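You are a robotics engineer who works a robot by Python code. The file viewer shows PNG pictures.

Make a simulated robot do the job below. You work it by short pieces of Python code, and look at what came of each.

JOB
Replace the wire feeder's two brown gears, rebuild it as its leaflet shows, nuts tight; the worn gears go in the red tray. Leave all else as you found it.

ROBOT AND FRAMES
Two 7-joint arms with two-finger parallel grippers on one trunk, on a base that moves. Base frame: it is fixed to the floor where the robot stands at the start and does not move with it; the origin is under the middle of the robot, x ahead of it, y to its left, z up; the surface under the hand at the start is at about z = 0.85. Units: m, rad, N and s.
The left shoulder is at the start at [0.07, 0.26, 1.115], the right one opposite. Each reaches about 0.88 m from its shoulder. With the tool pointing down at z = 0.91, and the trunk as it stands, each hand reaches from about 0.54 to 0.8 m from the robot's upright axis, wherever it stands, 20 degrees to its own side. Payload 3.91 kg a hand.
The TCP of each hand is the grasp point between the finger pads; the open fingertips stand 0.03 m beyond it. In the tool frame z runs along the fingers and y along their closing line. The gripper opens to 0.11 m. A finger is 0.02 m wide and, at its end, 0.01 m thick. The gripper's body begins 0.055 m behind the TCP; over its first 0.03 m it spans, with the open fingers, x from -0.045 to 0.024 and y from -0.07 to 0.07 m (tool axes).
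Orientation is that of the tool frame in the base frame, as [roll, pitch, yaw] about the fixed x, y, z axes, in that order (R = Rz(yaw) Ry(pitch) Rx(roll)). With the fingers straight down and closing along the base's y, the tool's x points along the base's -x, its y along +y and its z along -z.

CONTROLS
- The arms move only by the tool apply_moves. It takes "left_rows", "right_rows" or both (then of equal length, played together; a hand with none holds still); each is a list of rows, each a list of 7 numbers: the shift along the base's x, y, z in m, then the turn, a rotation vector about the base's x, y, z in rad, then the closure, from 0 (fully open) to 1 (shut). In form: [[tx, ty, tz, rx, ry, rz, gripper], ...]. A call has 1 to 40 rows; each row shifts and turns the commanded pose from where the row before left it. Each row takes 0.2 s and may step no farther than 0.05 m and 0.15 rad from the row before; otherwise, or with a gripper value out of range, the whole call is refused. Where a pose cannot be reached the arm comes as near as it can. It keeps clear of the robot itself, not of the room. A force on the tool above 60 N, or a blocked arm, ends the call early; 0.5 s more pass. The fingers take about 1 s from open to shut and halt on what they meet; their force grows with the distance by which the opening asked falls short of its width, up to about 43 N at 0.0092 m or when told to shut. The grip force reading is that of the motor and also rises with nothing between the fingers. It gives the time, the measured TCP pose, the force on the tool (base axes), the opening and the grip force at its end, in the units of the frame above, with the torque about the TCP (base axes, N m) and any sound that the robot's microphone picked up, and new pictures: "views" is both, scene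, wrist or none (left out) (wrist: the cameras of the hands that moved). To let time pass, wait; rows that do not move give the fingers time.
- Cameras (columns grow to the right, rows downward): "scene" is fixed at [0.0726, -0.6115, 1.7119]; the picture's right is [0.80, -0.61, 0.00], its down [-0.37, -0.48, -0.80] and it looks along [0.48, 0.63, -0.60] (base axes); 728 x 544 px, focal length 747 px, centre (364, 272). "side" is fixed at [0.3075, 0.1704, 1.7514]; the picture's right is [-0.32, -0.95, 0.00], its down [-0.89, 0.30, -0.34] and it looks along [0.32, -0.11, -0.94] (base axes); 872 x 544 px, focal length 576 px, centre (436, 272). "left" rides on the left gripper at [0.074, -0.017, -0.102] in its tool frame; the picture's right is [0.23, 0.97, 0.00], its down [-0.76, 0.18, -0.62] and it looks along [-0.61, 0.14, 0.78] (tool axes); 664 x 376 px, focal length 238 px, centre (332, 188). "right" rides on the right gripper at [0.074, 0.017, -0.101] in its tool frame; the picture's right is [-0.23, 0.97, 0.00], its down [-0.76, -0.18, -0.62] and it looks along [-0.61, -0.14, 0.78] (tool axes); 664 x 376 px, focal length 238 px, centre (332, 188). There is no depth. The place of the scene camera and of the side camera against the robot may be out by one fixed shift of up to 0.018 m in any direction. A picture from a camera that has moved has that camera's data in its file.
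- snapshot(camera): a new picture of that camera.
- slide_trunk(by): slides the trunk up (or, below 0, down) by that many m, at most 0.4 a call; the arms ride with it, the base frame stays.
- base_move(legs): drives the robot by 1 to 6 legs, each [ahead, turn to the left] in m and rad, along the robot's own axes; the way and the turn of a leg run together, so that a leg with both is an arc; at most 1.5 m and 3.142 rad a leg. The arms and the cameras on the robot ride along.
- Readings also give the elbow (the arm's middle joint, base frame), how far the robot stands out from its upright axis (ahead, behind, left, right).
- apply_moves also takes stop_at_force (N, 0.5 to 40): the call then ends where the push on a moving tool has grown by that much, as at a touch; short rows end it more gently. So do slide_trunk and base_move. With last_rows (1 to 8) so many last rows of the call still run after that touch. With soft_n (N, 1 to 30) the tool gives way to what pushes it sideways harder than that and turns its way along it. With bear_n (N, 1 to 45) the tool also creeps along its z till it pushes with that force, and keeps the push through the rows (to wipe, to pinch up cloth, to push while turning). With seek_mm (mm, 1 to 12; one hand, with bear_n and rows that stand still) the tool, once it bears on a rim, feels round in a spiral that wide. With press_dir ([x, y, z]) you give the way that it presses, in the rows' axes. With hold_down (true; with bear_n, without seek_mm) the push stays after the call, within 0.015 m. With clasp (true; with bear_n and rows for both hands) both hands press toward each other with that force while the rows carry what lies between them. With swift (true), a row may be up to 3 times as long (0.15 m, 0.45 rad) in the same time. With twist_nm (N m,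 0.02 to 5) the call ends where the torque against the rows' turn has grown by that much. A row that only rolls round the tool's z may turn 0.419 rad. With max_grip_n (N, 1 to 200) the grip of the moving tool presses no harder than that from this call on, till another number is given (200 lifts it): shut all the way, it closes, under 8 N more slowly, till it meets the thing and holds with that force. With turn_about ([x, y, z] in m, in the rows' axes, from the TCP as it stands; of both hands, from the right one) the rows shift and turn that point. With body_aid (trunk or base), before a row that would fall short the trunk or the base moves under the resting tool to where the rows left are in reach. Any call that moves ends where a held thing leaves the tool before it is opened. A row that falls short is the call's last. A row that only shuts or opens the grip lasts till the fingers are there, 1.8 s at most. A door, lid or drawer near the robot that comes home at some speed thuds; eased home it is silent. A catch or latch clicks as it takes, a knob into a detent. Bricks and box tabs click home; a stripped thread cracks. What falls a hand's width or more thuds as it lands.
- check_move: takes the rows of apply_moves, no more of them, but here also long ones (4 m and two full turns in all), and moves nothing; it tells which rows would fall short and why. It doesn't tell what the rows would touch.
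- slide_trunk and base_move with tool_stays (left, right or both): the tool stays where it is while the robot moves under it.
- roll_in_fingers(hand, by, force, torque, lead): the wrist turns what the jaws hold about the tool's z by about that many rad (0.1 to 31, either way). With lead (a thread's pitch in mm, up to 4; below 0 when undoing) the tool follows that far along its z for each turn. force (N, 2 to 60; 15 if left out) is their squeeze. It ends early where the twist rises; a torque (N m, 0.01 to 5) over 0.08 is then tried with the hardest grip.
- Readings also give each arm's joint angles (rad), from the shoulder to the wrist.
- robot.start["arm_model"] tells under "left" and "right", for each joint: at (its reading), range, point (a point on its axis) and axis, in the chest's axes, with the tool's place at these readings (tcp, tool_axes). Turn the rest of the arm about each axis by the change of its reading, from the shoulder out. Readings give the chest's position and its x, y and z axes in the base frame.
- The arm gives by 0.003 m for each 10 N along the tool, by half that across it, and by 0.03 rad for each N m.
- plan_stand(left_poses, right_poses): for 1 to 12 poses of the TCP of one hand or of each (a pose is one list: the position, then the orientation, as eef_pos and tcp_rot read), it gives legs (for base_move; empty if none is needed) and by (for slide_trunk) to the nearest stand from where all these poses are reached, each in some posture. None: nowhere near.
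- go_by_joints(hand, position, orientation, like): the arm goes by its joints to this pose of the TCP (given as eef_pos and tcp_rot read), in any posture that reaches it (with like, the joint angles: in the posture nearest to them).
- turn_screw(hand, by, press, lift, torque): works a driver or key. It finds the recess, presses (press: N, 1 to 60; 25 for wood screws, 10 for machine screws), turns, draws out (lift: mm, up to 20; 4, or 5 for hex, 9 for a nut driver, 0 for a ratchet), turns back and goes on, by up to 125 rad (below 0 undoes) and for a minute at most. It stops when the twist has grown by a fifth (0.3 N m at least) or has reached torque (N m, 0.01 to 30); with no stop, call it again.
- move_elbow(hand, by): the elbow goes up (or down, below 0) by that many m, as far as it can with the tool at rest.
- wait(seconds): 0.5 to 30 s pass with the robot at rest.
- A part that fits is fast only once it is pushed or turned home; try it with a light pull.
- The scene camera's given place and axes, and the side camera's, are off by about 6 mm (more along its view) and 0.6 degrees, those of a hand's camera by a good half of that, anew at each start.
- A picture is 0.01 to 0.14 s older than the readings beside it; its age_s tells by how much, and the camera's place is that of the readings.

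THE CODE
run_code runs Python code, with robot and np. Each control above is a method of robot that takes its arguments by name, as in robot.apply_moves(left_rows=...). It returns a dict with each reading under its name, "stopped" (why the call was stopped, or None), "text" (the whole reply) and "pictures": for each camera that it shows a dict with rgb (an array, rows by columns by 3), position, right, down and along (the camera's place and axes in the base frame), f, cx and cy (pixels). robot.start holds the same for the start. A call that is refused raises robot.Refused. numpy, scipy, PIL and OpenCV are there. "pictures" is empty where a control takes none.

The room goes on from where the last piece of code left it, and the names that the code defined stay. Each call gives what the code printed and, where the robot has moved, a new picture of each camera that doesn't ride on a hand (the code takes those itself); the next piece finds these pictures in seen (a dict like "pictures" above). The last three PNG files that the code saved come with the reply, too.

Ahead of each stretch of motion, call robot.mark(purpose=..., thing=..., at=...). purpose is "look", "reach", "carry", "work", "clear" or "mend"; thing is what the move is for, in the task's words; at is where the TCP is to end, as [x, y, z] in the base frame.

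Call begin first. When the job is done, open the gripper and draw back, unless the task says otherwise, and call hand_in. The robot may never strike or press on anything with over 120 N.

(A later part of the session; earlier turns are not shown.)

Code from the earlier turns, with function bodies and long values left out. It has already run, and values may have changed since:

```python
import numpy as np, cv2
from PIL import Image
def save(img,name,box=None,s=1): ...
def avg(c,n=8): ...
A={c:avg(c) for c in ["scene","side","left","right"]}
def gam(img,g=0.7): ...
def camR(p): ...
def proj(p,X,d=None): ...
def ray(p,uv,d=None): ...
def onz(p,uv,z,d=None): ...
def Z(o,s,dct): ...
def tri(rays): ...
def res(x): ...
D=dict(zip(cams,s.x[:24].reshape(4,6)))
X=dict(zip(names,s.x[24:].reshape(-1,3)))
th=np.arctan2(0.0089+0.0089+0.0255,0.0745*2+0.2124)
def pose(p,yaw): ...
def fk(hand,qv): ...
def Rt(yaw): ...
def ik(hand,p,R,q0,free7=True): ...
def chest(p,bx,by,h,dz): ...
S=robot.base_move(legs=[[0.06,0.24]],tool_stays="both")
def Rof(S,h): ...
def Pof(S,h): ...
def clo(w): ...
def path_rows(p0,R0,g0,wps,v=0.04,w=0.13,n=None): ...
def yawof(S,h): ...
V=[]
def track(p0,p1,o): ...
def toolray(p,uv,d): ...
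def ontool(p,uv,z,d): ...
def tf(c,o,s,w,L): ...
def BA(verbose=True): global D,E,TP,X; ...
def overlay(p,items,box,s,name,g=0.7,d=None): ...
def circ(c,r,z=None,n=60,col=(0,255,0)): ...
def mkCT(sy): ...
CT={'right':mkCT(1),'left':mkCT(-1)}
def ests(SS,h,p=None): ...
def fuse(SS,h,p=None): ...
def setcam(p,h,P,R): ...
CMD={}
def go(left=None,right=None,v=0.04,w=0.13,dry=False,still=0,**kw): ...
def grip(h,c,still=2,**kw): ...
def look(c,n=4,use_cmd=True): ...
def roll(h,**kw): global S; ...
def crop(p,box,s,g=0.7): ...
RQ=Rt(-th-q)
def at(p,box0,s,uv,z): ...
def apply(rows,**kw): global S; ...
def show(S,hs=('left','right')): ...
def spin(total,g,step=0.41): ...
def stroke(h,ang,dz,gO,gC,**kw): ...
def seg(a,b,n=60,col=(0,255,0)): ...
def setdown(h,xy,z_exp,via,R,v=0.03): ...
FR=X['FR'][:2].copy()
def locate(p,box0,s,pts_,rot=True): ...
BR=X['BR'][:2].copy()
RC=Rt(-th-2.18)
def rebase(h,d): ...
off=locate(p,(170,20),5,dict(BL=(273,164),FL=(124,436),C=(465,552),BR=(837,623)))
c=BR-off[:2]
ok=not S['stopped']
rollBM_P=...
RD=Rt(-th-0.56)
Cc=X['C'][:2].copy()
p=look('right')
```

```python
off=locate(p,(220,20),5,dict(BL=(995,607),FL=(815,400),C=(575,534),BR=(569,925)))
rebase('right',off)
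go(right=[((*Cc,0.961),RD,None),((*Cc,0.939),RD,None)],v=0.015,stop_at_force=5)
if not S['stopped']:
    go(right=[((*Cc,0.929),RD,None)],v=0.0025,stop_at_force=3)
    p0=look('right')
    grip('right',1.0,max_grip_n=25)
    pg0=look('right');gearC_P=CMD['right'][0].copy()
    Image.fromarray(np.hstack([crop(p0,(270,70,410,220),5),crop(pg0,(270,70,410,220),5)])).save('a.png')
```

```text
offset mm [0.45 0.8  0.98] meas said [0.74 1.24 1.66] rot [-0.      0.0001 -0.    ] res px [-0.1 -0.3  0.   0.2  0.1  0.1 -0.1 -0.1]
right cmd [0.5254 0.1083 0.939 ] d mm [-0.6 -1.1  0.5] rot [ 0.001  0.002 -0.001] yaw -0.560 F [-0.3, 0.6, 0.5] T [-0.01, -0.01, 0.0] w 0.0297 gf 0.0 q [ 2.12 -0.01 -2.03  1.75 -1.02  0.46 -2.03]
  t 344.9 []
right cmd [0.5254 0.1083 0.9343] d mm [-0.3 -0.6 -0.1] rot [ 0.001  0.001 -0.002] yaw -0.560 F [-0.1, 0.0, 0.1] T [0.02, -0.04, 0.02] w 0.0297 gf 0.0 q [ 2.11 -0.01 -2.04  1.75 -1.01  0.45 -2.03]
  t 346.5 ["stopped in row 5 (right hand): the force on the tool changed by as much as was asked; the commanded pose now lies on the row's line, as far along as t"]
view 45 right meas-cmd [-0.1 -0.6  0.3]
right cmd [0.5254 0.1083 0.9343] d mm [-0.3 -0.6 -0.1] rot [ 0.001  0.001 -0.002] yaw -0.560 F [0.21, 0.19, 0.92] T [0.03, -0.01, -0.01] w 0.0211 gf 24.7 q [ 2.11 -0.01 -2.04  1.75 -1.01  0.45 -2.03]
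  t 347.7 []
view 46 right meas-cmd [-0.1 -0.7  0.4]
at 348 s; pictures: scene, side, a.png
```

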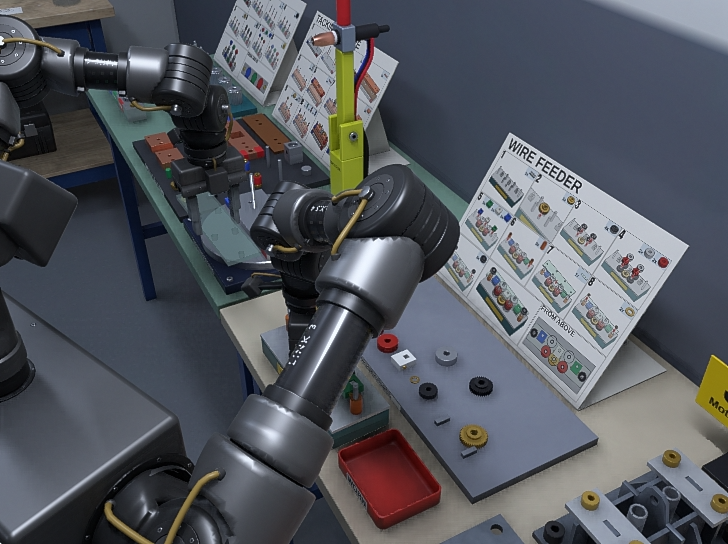

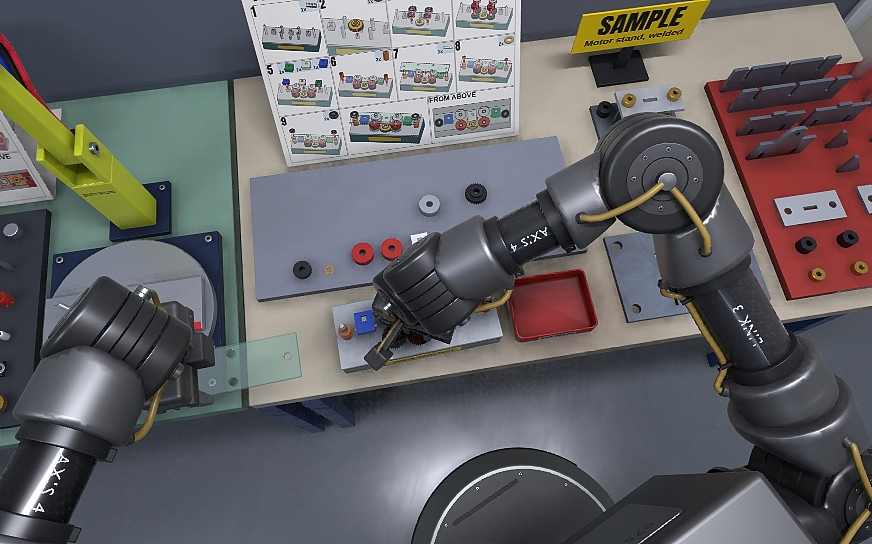

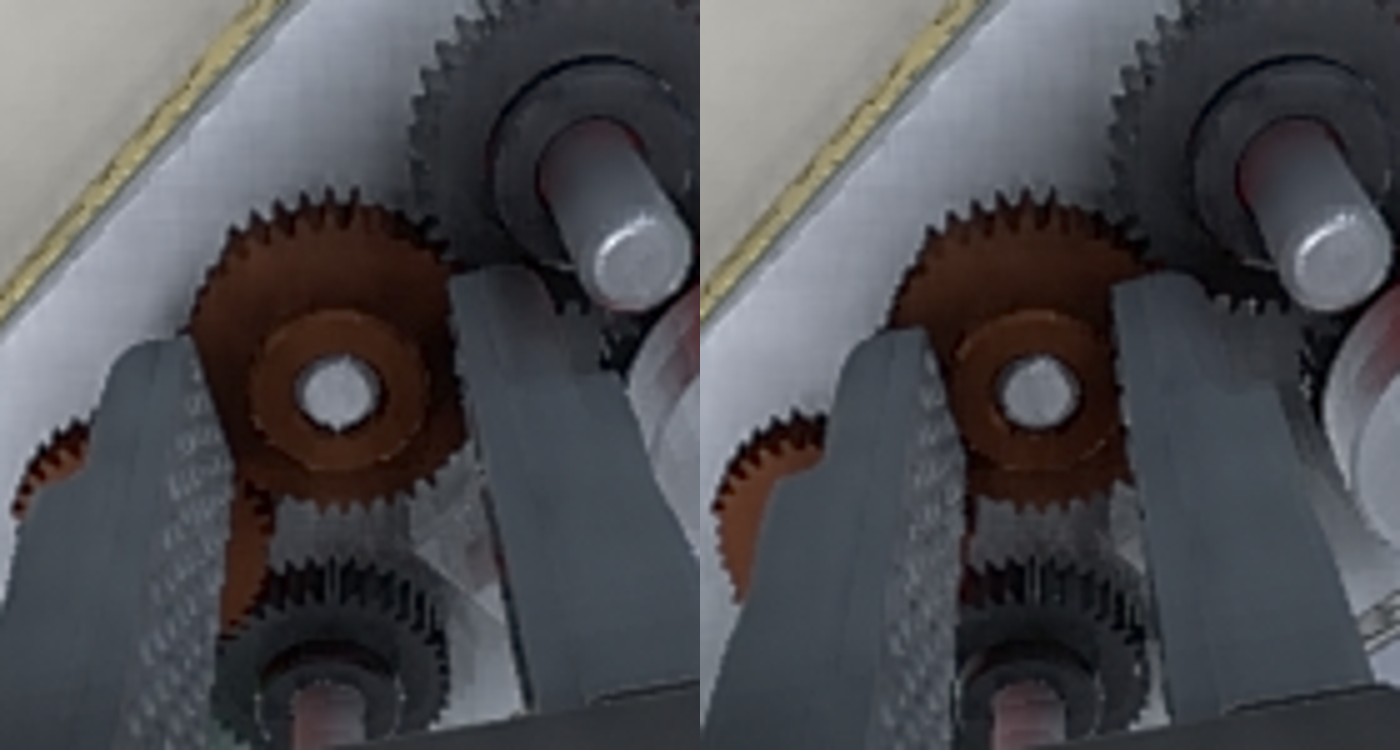

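```python
tr1=np.array([0.505,-0.133]);tr2=np.array([0.512,-0.082])
robot.mark(purpose="carry",thing="brown middle gear",at=[tr1[0],tr1[1],0.896])
go(right=[((*Cc,0.951),RD,None)],v=0.005,stop_at_force=8,still=2)
pg1=look('right');save(gam(pg1['rgb']),'a.png',(270,70,410,220),7)
if not S['stopped']:
    tr1_P=setdown('right',tr1,0.896,[((*Cc,0.975),RD,None),((0.512,0.085,0.998),Rt(-th-0.7),None),((0.497,0.0,1.002),Rt(-th-1.05),None),((0.503,-0.10,0.98),Rt(-th-1.45),None)],RQ)
    p=look('right');save(gam(p['rgb']),'b.png',s=2)
```

```text
right cmd [0.5254 0.1083 0.951 ] d mm [-0.2 -1.1 -0.3] rot [ 0.001  0.002 -0.002] yaw -0.560 F [0.07, 0.37, -1.15] T [0.0, 0.07, 0.0] w 0.0211 gf 24.9 q [ 2.14 -0.01 -2.02  1.74 -1.03  0.48 -2.04]
  t 349.5 []
view 47 right meas-cmd [ 0.1 -0.5  0. ]
right cmd [ 0.505 -0.133  0.902] d mm [ 0.4  0.9 -1.8] rot [ 0.001  0.005 -0.004] yaw -1.571 F [0.2, 0.3, -0.6] T [-0.02, 0.02, 0.0] w 0.0211 gf 25.0 q [ 2.09  0.61 -2.09  2.34 -1.13  0.17 -1.13]
  t 352.6 []
right cmd [ 0.505  -0.133   0.8931] d mm [0.6 0.4 0. ] rot [ 0.001  0.003 -0.004] yaw -1.571 F [1.0, -0.7, -0.6] T [0.02, 0.0, 0.01] w 0.0211 gf 25.3 q [ 2.07  0.61 -2.09  2.34 -1.13  0.14 -1.13]
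  t 354.1 ["stopped in row 5 (right hand): the force on the tool changed by as much as was asked; the commanded pose now lies on the row's line, as far along as t"]
view 48 right meas-cmd [1.1 0.5 0.6]
at 354 s; pictures: scene, side, a.png, b.png
```

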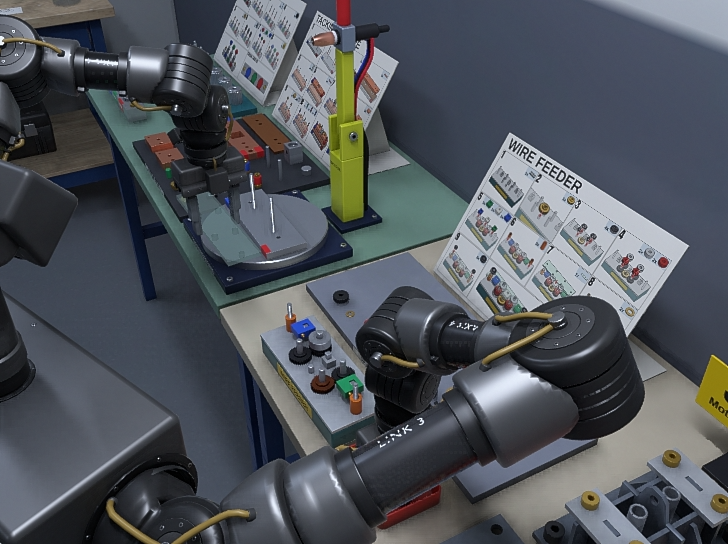

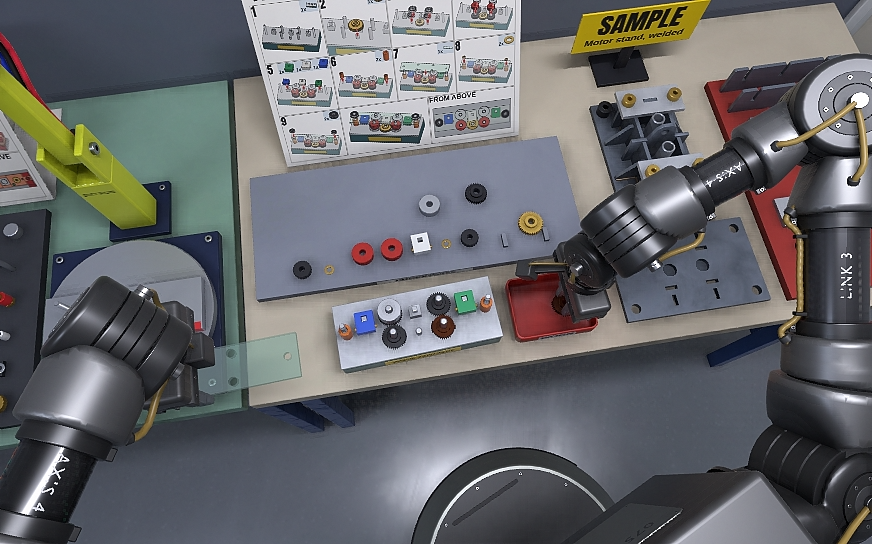

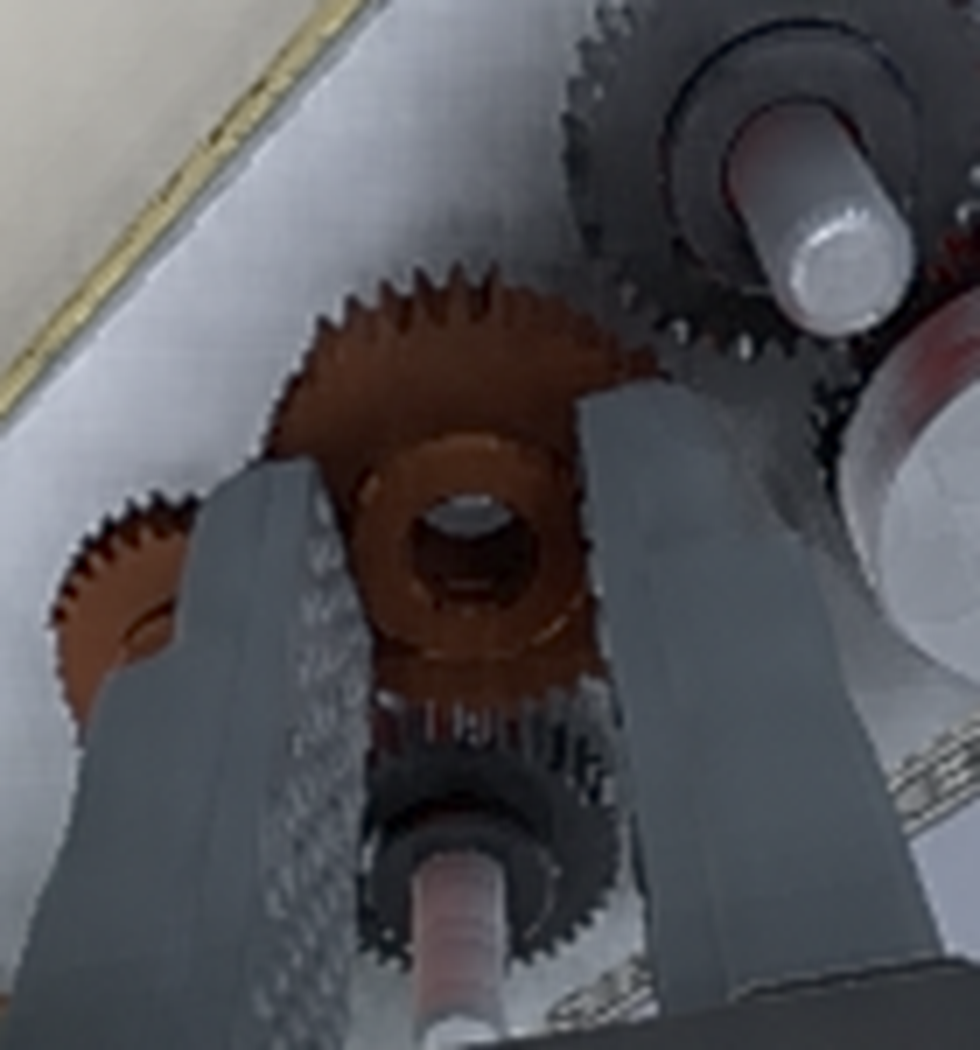

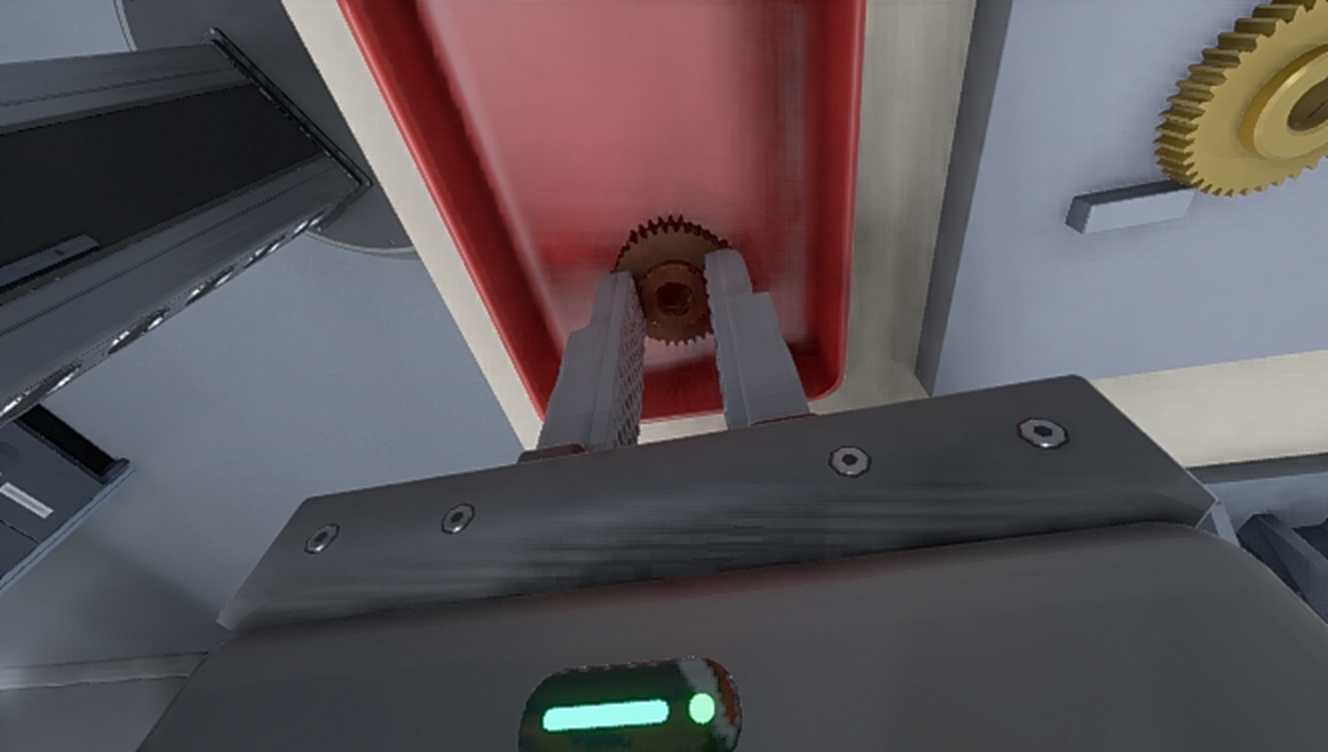

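```python
robot.mark(purpose="clear",thing="brown middle gear",at=[tr1_P[0],tr1_P[1],0.93])
grip('right',clo(0.031),still=0)
robot.mark(purpose="reach",thing="brown front right gear",at=[FR[0],FR[1],0.934])
go(right=[((*tr1_P[:2],0.94),RQ,None),((0.503,-0.09,0.985),Rt(-th-1.4),None),((0.503,0.0,0.998),Rt(-th-0.95),None),((*FR,0.985),RD,None),((*FR,0.968),RD,None)],v=0.035,still=2)
p=look('right')
overlay(p,[circ(X[k],0.003) for k in('FL','BL','FR','BR','C')],(240,0,490,220),5,'a.png',g=0.7)
```

```text
right cmd [ 0.505  -0.133   0.8931] d mm [ 0.3  0.5 -0.2] rot [ 0.001  0.004 -0.004] yaw -1.571 F [-0.2, 0.03, 0.66] T [0.04, 0.02, 0.01] w 0.0314 gf 0.0 q [ 2.07  0.61 -2.09  2.34 -1.13  0.14 -1.13]
  t 354.9 []
right cmd [0.5213 0.0706 0.968 ] d mm [-0.4 -1.1 -1. ] rot [-0.002  0.001 -0.003] yaw -0.560 F [0.15, 0.45, -0.58] T [0.01, -0.01, 0.0] w 0.0314 gf 0.0 q [ 2.15  0.1  -1.96  1.86 -1.09  0.47 -2.04]
  t 358.0 []
view 49 right meas-cmd [-0.4 -1.3 -0.7]
at 358 s; pictures: scene, side, a.png
```

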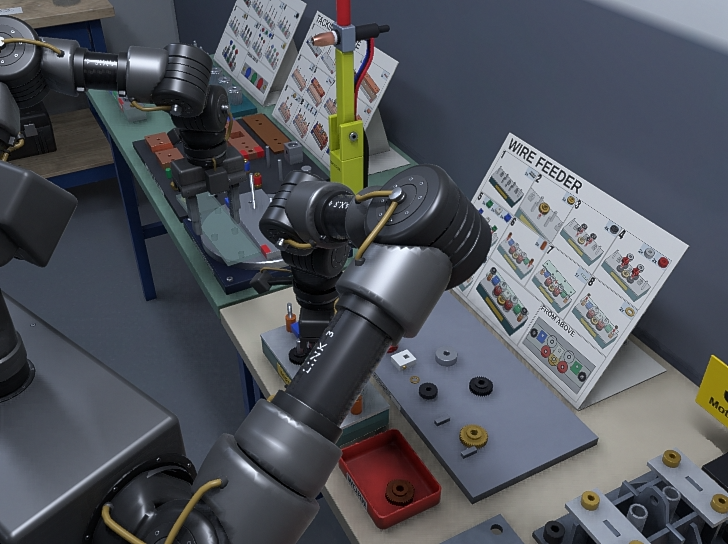

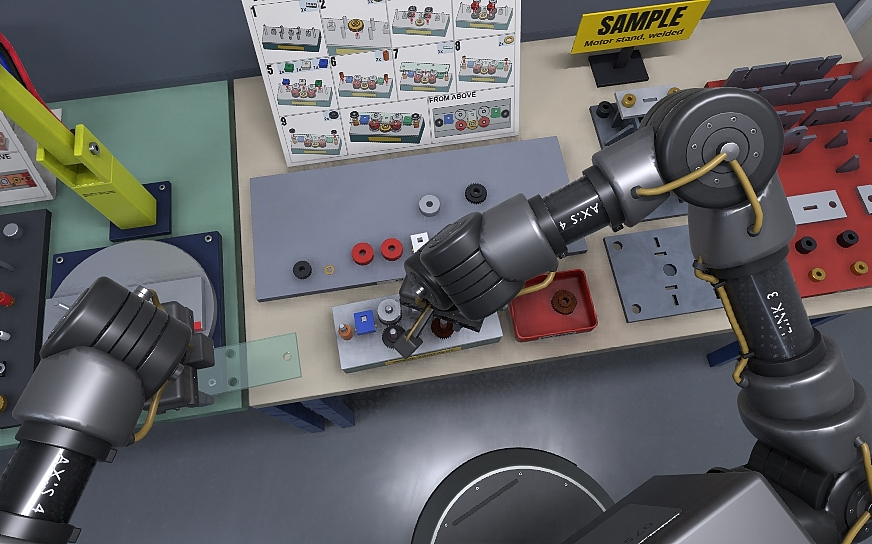

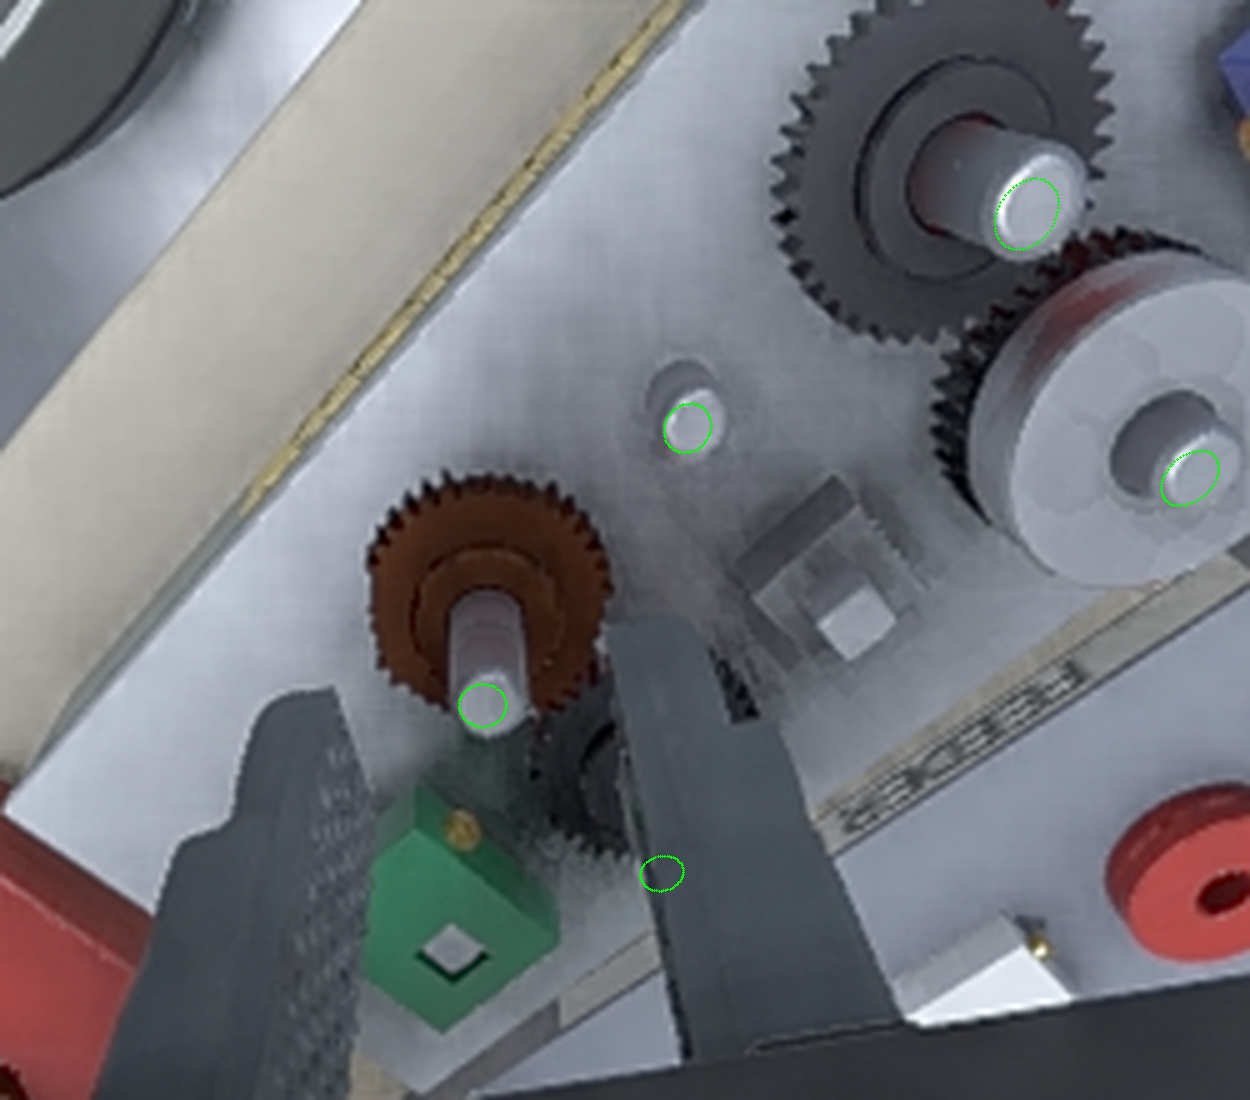

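```python
off=locate(p,(240,0),5,dict(FL=(1040,206),C=(695,427),FR=(491,708),BL=(1202,476)))
rebase('right',off)
go(right=[((*FR,0.962),RD,None),((*FR,0.939),RD,None)],v=0.015,stop_at_force=5)
if not S['stopped']:
    go(right=[((*FR,0.929),RD,None)],v=0.0025,stop_at_force=3)
    grip('right',1.0,max_grip_n=25)
    pk0=look('right');gearF_P=CMD['right'][0].copy()
    if 0.019<S['right_grip_width']<0.023:
        robot.mark(purpose="carry",thing="brown front right gear",at=[tr2[0],tr2[1],0.893])
        go(right=[((*FR,0.976),RD,None)],v=0.005,stop_at_force=8,still=2)
        pk1=look('right')
        Image.fromarray(np.hstack([crop(pk0,(270,70,410,220),5),crop(pk1,(270,70,410,220),5)])).save('a.png')
        if not S['stopped']:
            tr2_P=setdown('right',tr2,0.893,[((0.517,0.062,0.995),Rt(-th-0.65),None),((0.499,0.0,1.002),Rt(-th-1.05),None),((0.508,-0.068,0.98),Rt(-th-1.45),None)],RQ)
            p=look('right');save(gam(p['rgb']),'b.png',s=2)
```

```text
offset mm [-0.37 -0.82 -0.93] meas said [-0.4  -1.28 -0.68] rot [ 0.0004 -0.0001 -0.0002] res px [-0.2  0.5  0.1 -0.1 -0.3 -0.3  0.4 -0.2]
right cmd [0.5213 0.0706 0.939 ] d mm [ 0.4 -0.1  1.6] rot [ 0.001  0.    -0.004] yaw -0.560 F [0.3, 0.3, -0.3] T [-0.03, -0.03, 0.02] w 0.0314 gf 0.1 q [ 2.11  0.09 -2.    1.87 -1.05  0.41 -2.02]
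  t 359.6 []
right cmd [0.5213 0.0706 0.9341] d mm [-0.5 -0.   0. ] rot [ 0.001 -0.    -0.004] yaw -0.560 F [0.2, 0.5, 0.9] T [0.01, -0.02, 0.01] w 0.0314 gf 0.3 q [ 2.1   0.09 -2.    1.87 -1.05  0.39 -2.02]
  t 361.2 ["stopped in row 6 (right hand): the force on the tool changed by as much as was asked; the commanded pose now lies on the row's line, as far along as t"]
right cmd [0.5213 0.0706 0.9341] d mm [ 0.7 -0.2  0.3] rot [-0.001  0.001 -0.003] yaw -0.560 F [-0.05, -0.08, 0.77] T [0.01, 0.0, 0.06] w 0.021 gf 22.6 q [ 2.1   0.09 -2.    1.87 -1.05  0.39 -2.02]
  t 362.6 []
view 50 right meas-cmd [ 0.3 -0.2  0.7]
right cmd [0.5213 0.0706 0.976 ] d mm [ 0.1 -0.3  1. ] rot [-0.002  0.001 -0.003] yaw -0.560 F [-0.08, -0.15, -0.26] T [-0.03, 0.0, 0.03] w 0.021 gf 23.5 q [ 2.18  0.1  -1.96  1.85 -1.09  0.49 -2.04]
  t 365.4 []
view 51 right meas-cmd [-0.1 -0.1  1.4]
right cmd [ 0.512 -0.082  0.899] d mm [ 0.2  1.  -0.4] rot [0.002 0.002 0.002] yaw -1.571 F [0.0, 0.5, 0.0] T [0.06, 0.0, 0.02] w 0.021 gf 23.4 q [ 2.04  0.48 -2.02  2.25 -1.14  0.18 -1.08]
  t 368.0 []
right cmd [ 0.512  -0.082   0.8933] d mm [ 1.2  0.9 -0.1] rot [0.002 0.001 0.003] yaw -1.571 F [-0.7, -0.7, -0.8] T [0.03, -0.01, 0.0] w 0.021 gf 23.0 q [ 2.02  0.48 -2.03  2.24 -1.14  0.17 -1.08]
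  t 369.4 ["stopped in row 5 (right hand): the force on the tool changed by as much as was asked; the commanded pose now lies on the row's line, as far along as t"]
view 52 right meas-cmd [1.2 0.9 0. ]
at 369 s; pictures: scene, side, a.png, b.png
```

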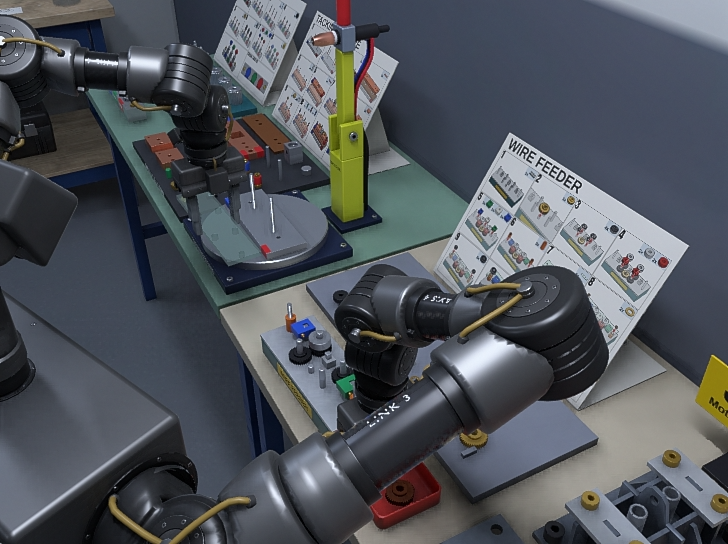

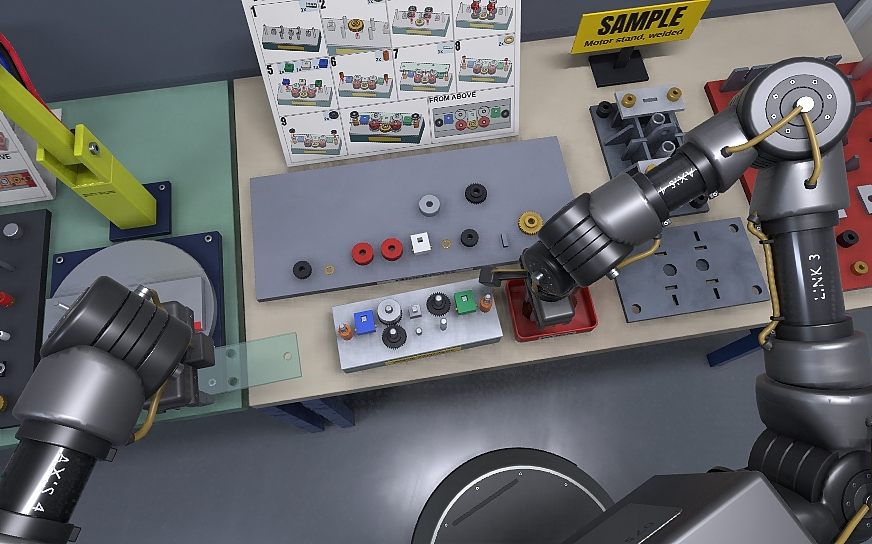

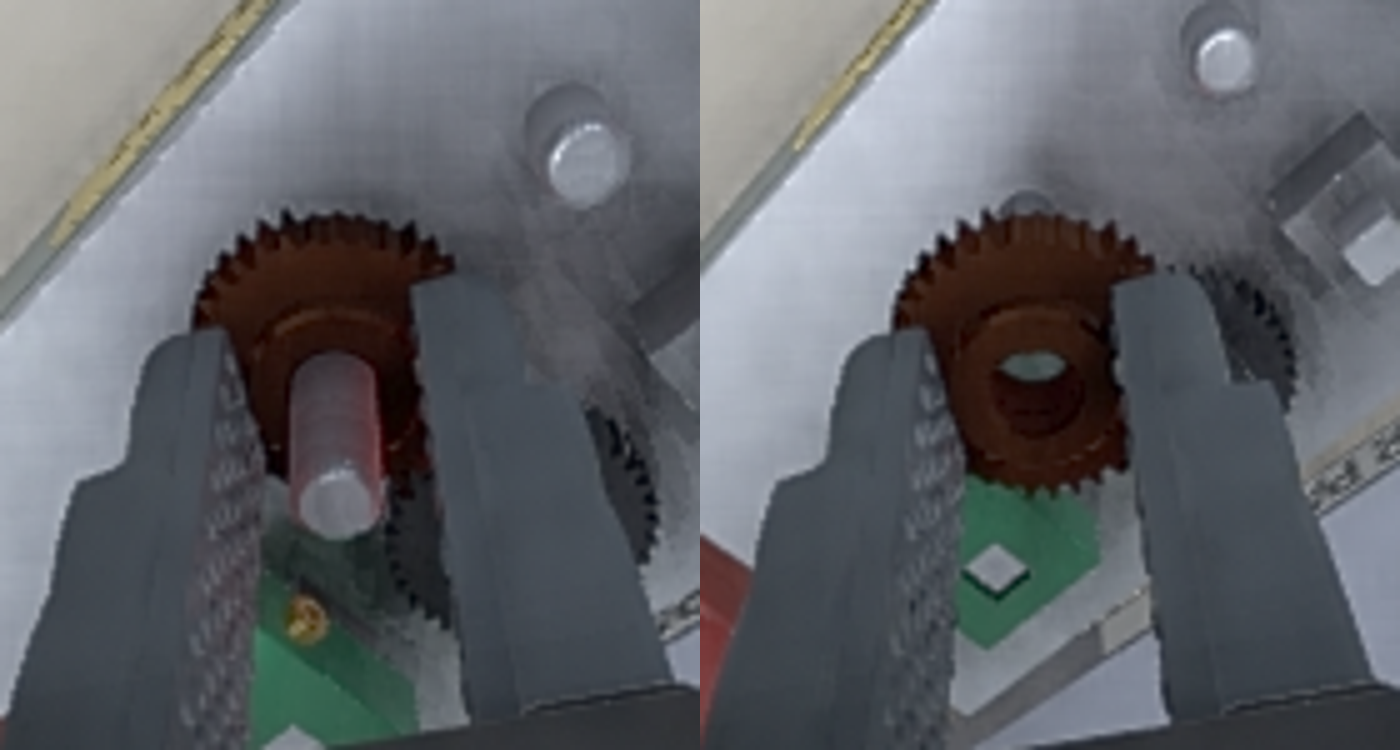

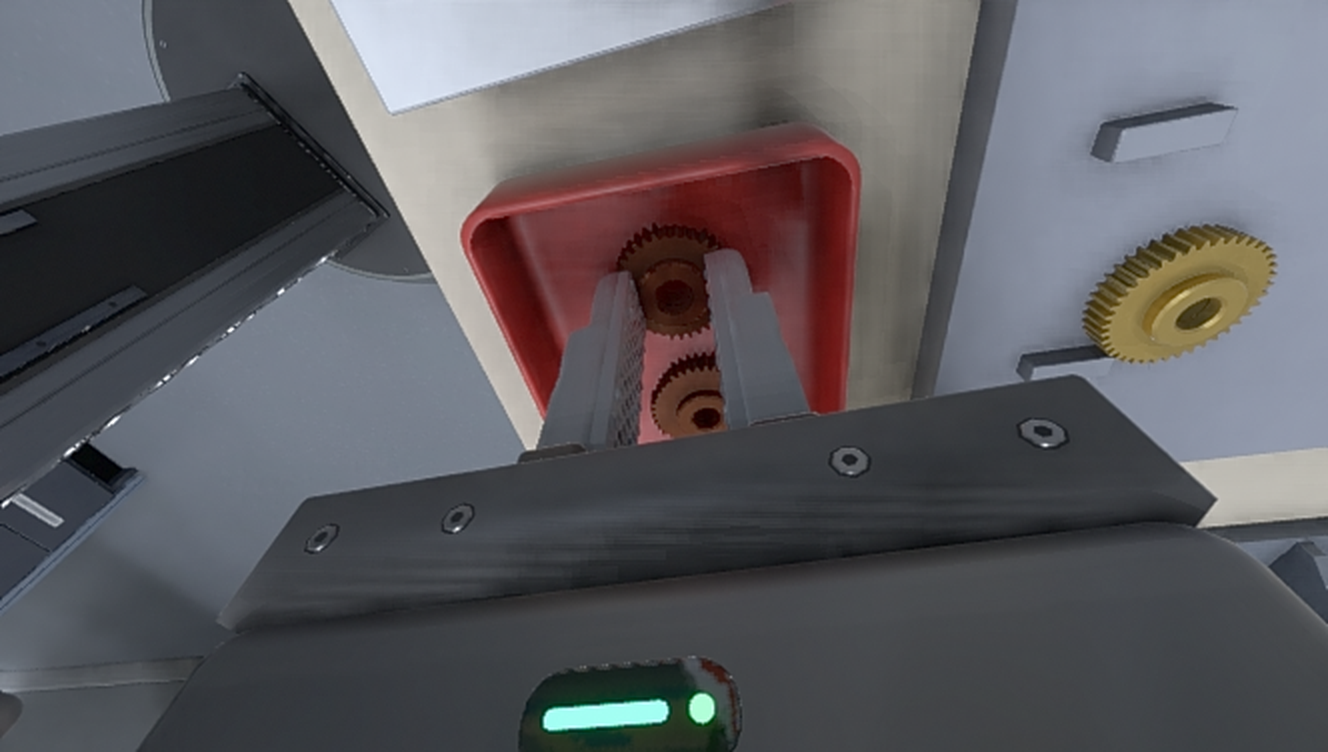

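```python
Yc=X['Y'][:2].copy()
robot.mark(purpose="clear",thing="brown front right gear",at=[tr2_P[0],tr2_P[1],0.93])
grip('right',clo(0.032),still=0)
robot.mark(purpose="reach",thing="new brass gear",at=[Yc[0],Yc[1],0.905])
go(right=[((*tr2_P[:2],0.928),RQ,None),((0.54,-0.093,0.945),RQ,None),((0.63,-0.122,0.942),RQ,None),((*Yc,0.92),RQ,None)],v=0.03,still=2)
p=look('right')
overlay(p,[circ(Yc,0.0105,0.880),circ(Yc,0.0207,0.875,n=100)],(280,80,400,190),10,'a.png',g=0.8)
```

```text
right cmd [ 0.512  -0.082   0.8933] d mm [ 1.   0.9 -0.6] rot [ 0.001  0.001 -0.003] yaw -1.571 F [0.01, 0.08, 0.59] T [0.03, 0.0, -0.01] w 0.0323 gf 0.0 q [ 2.02  0.48 -2.03  2.24 -1.14  0.17 -1.08]
  t 370.2 []
right cmd [ 0.6512 -0.1286  0.92  ] d mm [ 1.2 -1.  -0.4] rot [ 0.001  0.001 -0.002] yaw -1.571 F [0.28, 0.12, 0.06] T [0.03, 0.01, -0.03] w 0.0324 gf 0.1 q [ 2.04  0.55 -2.14  1.74 -1.2   0.35 -1.64]
  t 372.4 []
view 53 right meas-cmd [ 1.4 -1.2 -0.2]
at 372 s; pictures: scene, side, a.png
```

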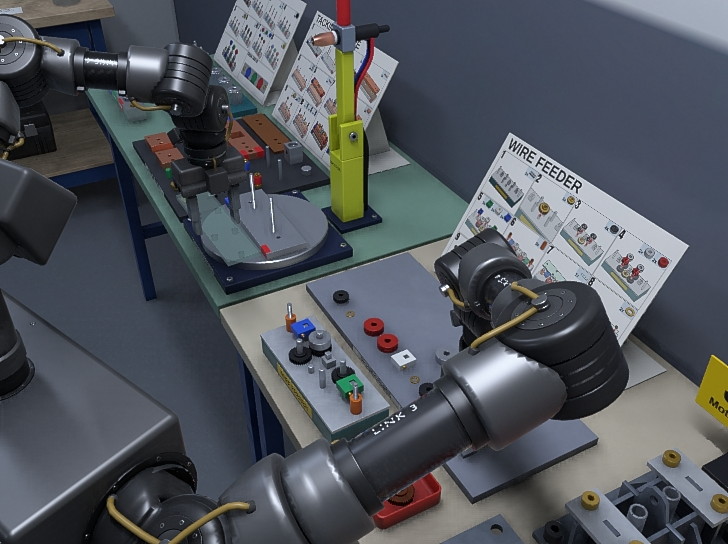

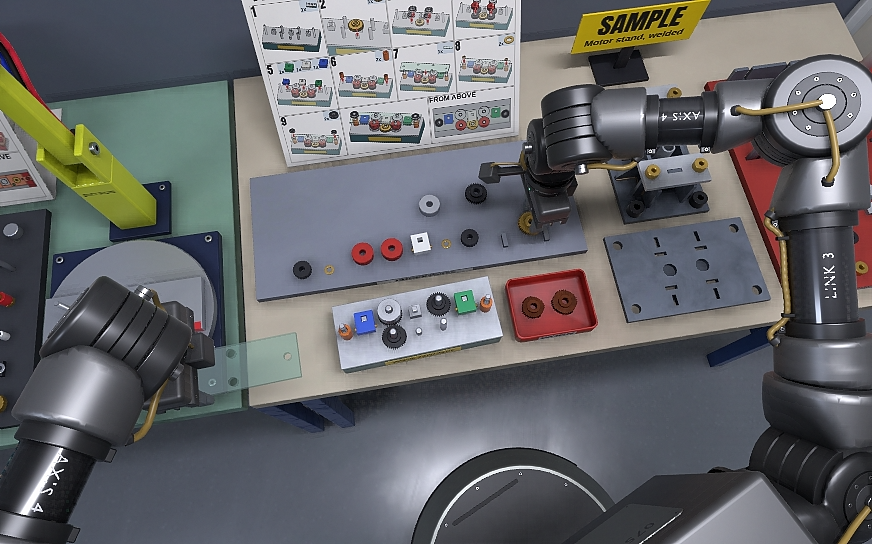

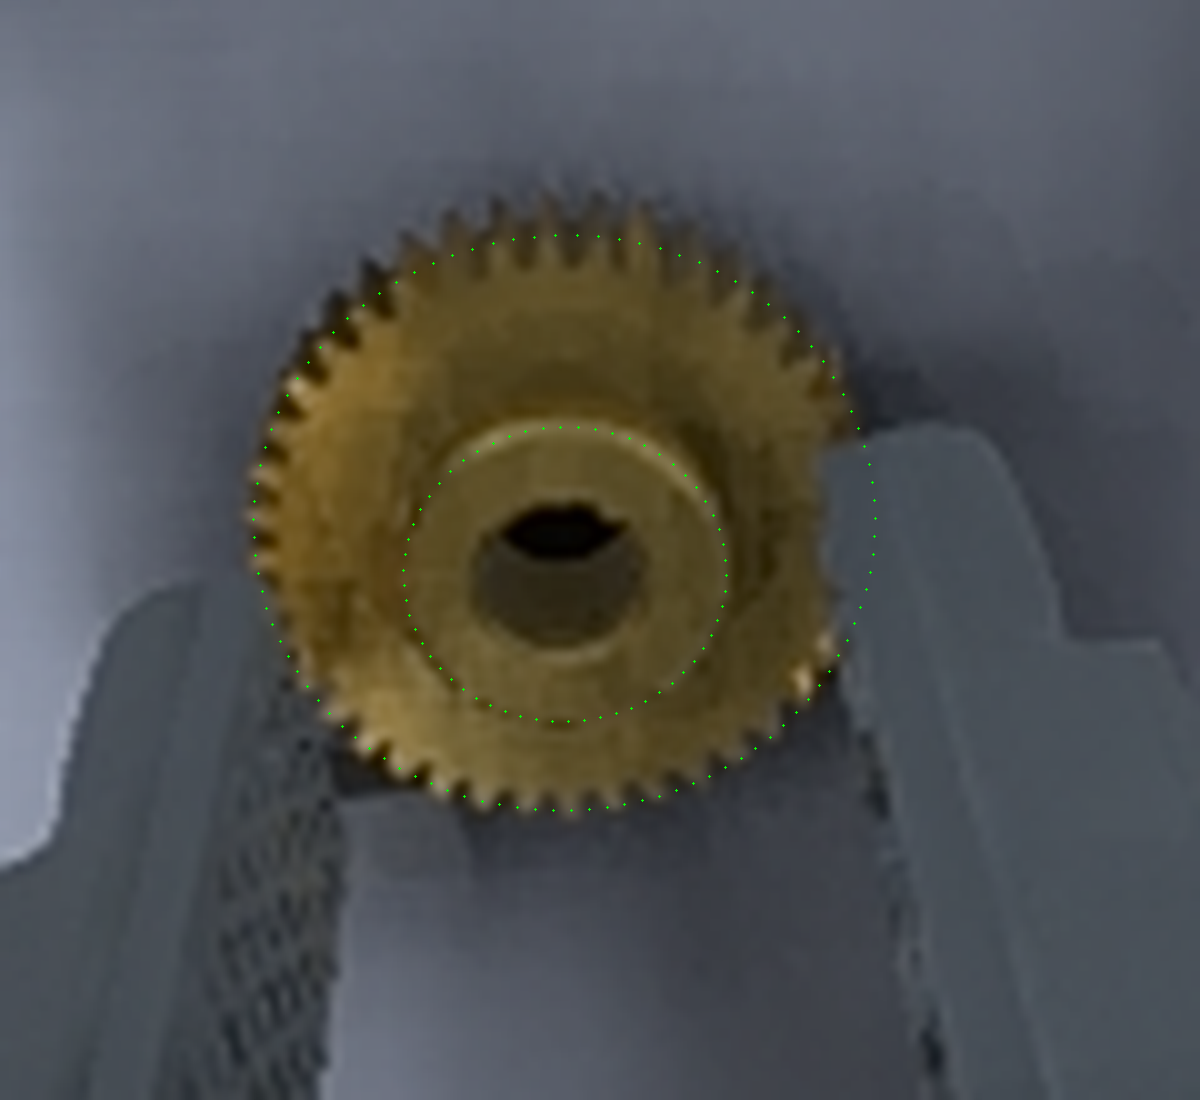

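```python
c=Yc+[-0.0003,0]
go(right=[((*c,0.909),RQ,None)],v=0.015)
go(right=[((*c,0.899),RQ,None)],v=0.0025,stop_at_force=3)
grip('right',1.0,max_grip_n=30)
py0=look('right',8)
Image.fromarray(np.hstack([crop(py0,(300,100,380,185),9,0.7),crop(pg1,(300,100,380,185),9,0.5)])).save('a.png')
```

```text
right cmd [ 0.6509 -0.1286  0.909 ] d mm [ 2.4 -0.8 -0.5] rot [ 0.001  0.002 -0.002] yaw -1.571 F [-0.5, -0.5, 0.5] T [0.0, -0.01, -0.02] w 0.0324 gf 0.3 q [ 2.02  0.55 -2.14  1.74 -1.19  0.33 -1.64]
  t 372.9 []
right cmd [ 0.6509 -0.1286  0.9045] d mm [ 1.5 -0.9 -0. ] rot [ 0.     0.001 -0.001] yaw -1.571 F [0.4, -0.5, 0.2] T [0.01, -0.03, -0.01] w 0.0324 gf 0.8 q [ 2.01  0.55 -2.14  1.74 -1.19  0.32 -1.64]
  t 374.3 ["stopped in row 5 (right hand): the force on the tool changed by as much as was asked; the commanded pose now lies on the row's line, as far along as t"]
right cmd [ 0.6509 -0.1286  0.9045] d mm [ 0.8 -0.5  1. ] rot [ 0.001  0.001 -0.001] yaw -1.571 F [0.03, -0.09, 0.6] T [-0.01, 0.02, -0.01] w 0.021 gf 28.7 q [ 2.01  0.55 -2.14  1.74 -1.19  0.32 -1.64]
  t 375.7 []
view 54 right meas-cmd [ 1.2 -0.5  1.3]
at 376 s; pictures: scene, side, a.png
```

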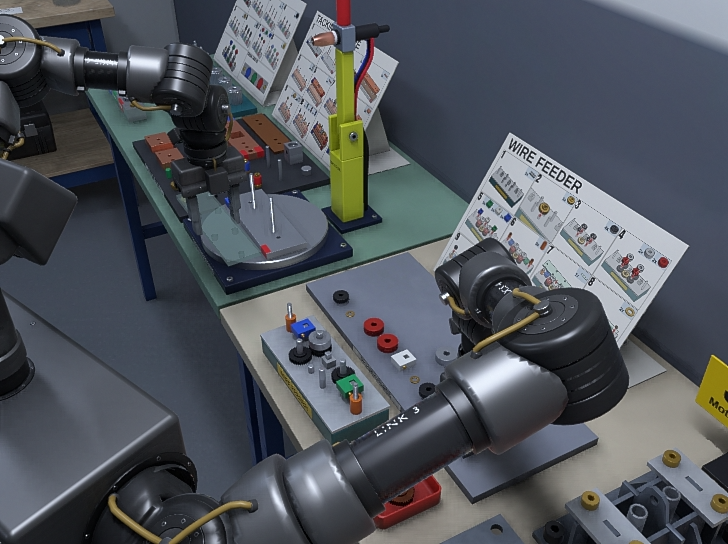

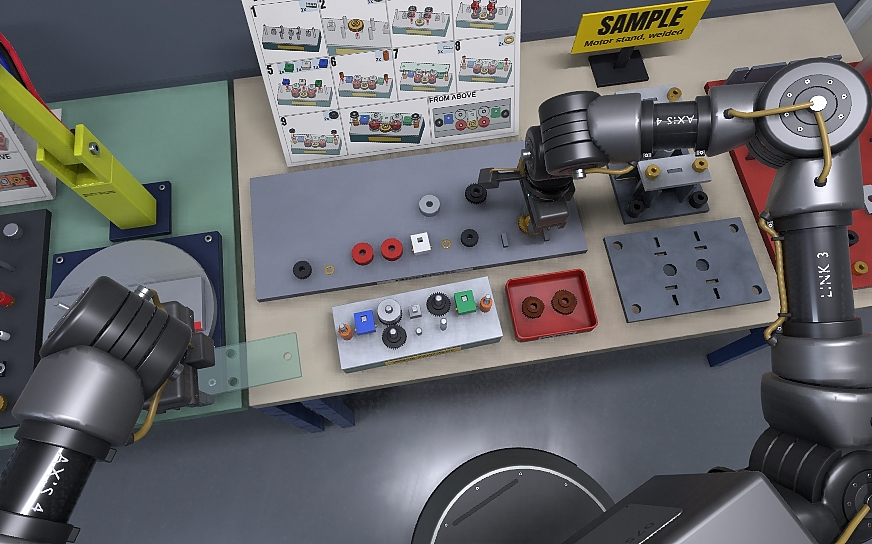

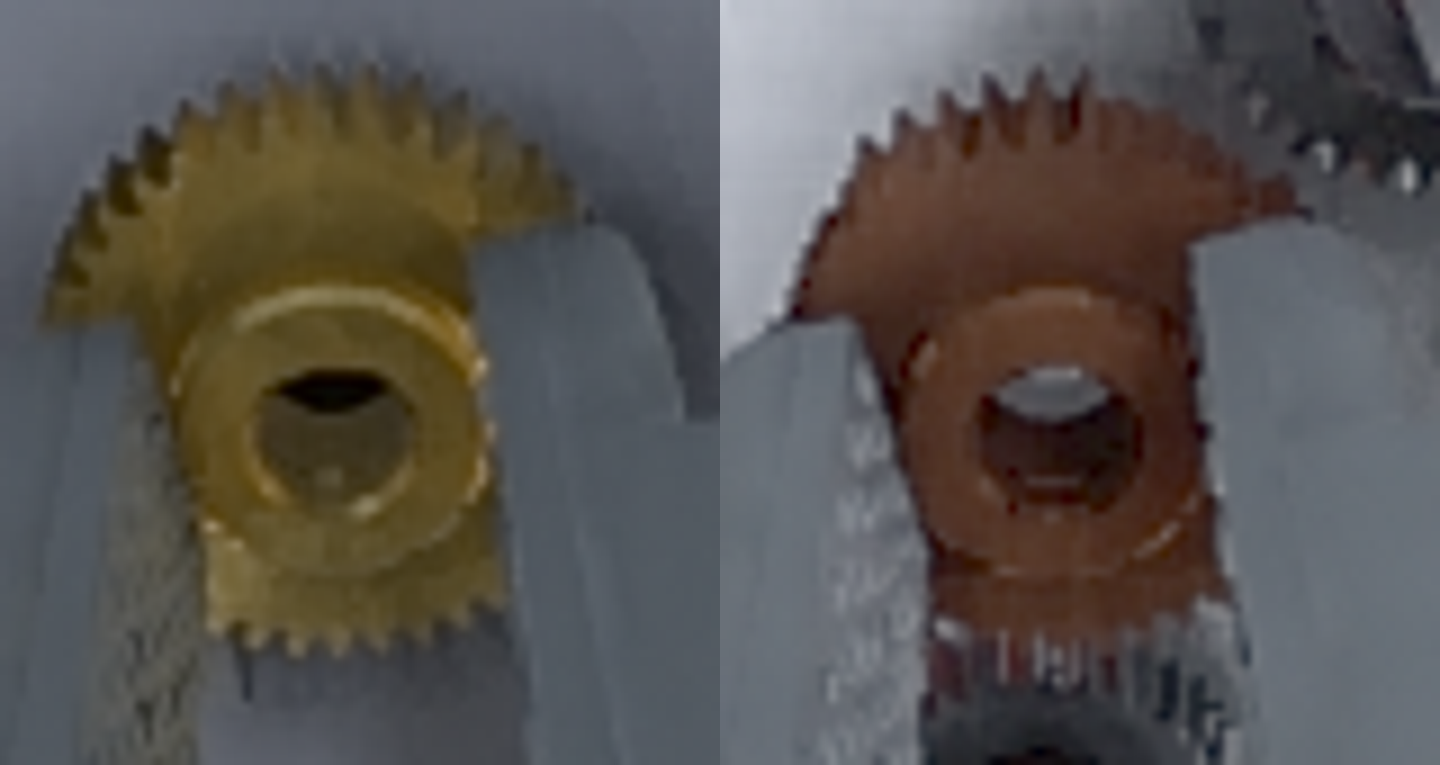

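```python
from scipy.ndimage import map_coordinates
def polar(p,c,z,r0,r1,nr=40,na=1440,d=None):
    a=np.linspace(0,2*np.pi,na,endpoint=False);r=np.linspace(r1,r0,nr)
    Pn=np.stack([c[0]+r[:,None]*np.cos(a),c[1]+r[:,None]*np.sin(a),np.full((nr,na),z)],-1).reshape(-1,3)
    uv=proj(p,Pn,D[p['cam']] if d is None else d)-0.5
    return np.stack([map_coordinates(p['rgb'][...,k],[uv[:,1],uv[:,0]],order=3,mode='constant') for k in range(3)],-1).reshape(nr,na,3)
def fixed(p,off):
    pp=dict(p);setcam(pp,p['cam'],p['P']+off,p['Rm']);return pp
def ruler(im,g=0.55):
    im=gam(im,g).astype(np.uint8).copy();im=np.vstack([im,np.full((16,im.shape[1],3),255,np.uint8)])
    for dg in range(0,360,10):
        x=int(dg*im.shape[1]/360);cv2.line(im,(x,im.shape[0]-16),(x,im.shape[0]-11),(255,0,0),1)
        if dg%30==0: cv2.putText(im,str(dg),(x+2,im.shape[0]-2),0,0.4,(0,0,0),1)
    return im
v49=fixed(V[49],np.array([-0.37,-0.82,-0.93])/1000)
v44=fixed(V[44],np.array([0.45,0.8,0.98])/1000)
# brass gear in the hand: its centre in the tool frame
c_,v_=ray(CT['right'],(300+333/9,100+436/9),D['right']);gY=c_+v_*(0.0250-c_[2])/v_[2];print('gear in tool',gY)
c_,v_=ray(CT['right'],(300+(1058-720)/9,100+436/9),D['right']);gW=c_+v_*(0.0250-c_[2])/v_[2];print('worn in tool',gW)
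cY=py0['P']+py0['R']@gY
ims=[polar(v49,X['FL'],0.9041,0.014,0.022,80),polar(v44,X['FL'],0.9041,0.014,0.022,80),polar(v44,X['BR'],0.9041,0.014,0.022,80),polar(py0,cY,py0['P'][2]-0.0299,0.016,0.024,80)]
Image.fromarray(np.vstack([ruler(i) for i in ims])).save('a.png')
for im in ims:
    s_=im[36:52].mean((0,2));F=np.abs(np.fft.rfft(s_-s_.mean()));print([(k,int(F[k]/100)) for k in np.argsort(-F[25:60])[:4]+25])
```

```text
gear in tool [0.0006 0.0003 0.025 ]
worn in tool [0.0006 0.0006 0.025 ]
[(np.int64(35), 73), (np.int64(33), 42), (np.int64(32), 39), (np.int64(34), 36)]
[(np.int64(35), 36), (np.int64(32), 27), (np.int64(34), 25), (np.int64(39), 24)]
[(np.int64(35), 53), (np.int64(34), 46), (np.int64(38), 31), (np.int64(31), 28)]
[(np.int64(40), 33), (np.int64(38), 22), (np.int64(43), 16), (np.int64(42), 16)]
at 376 s; pictures: a.png
```

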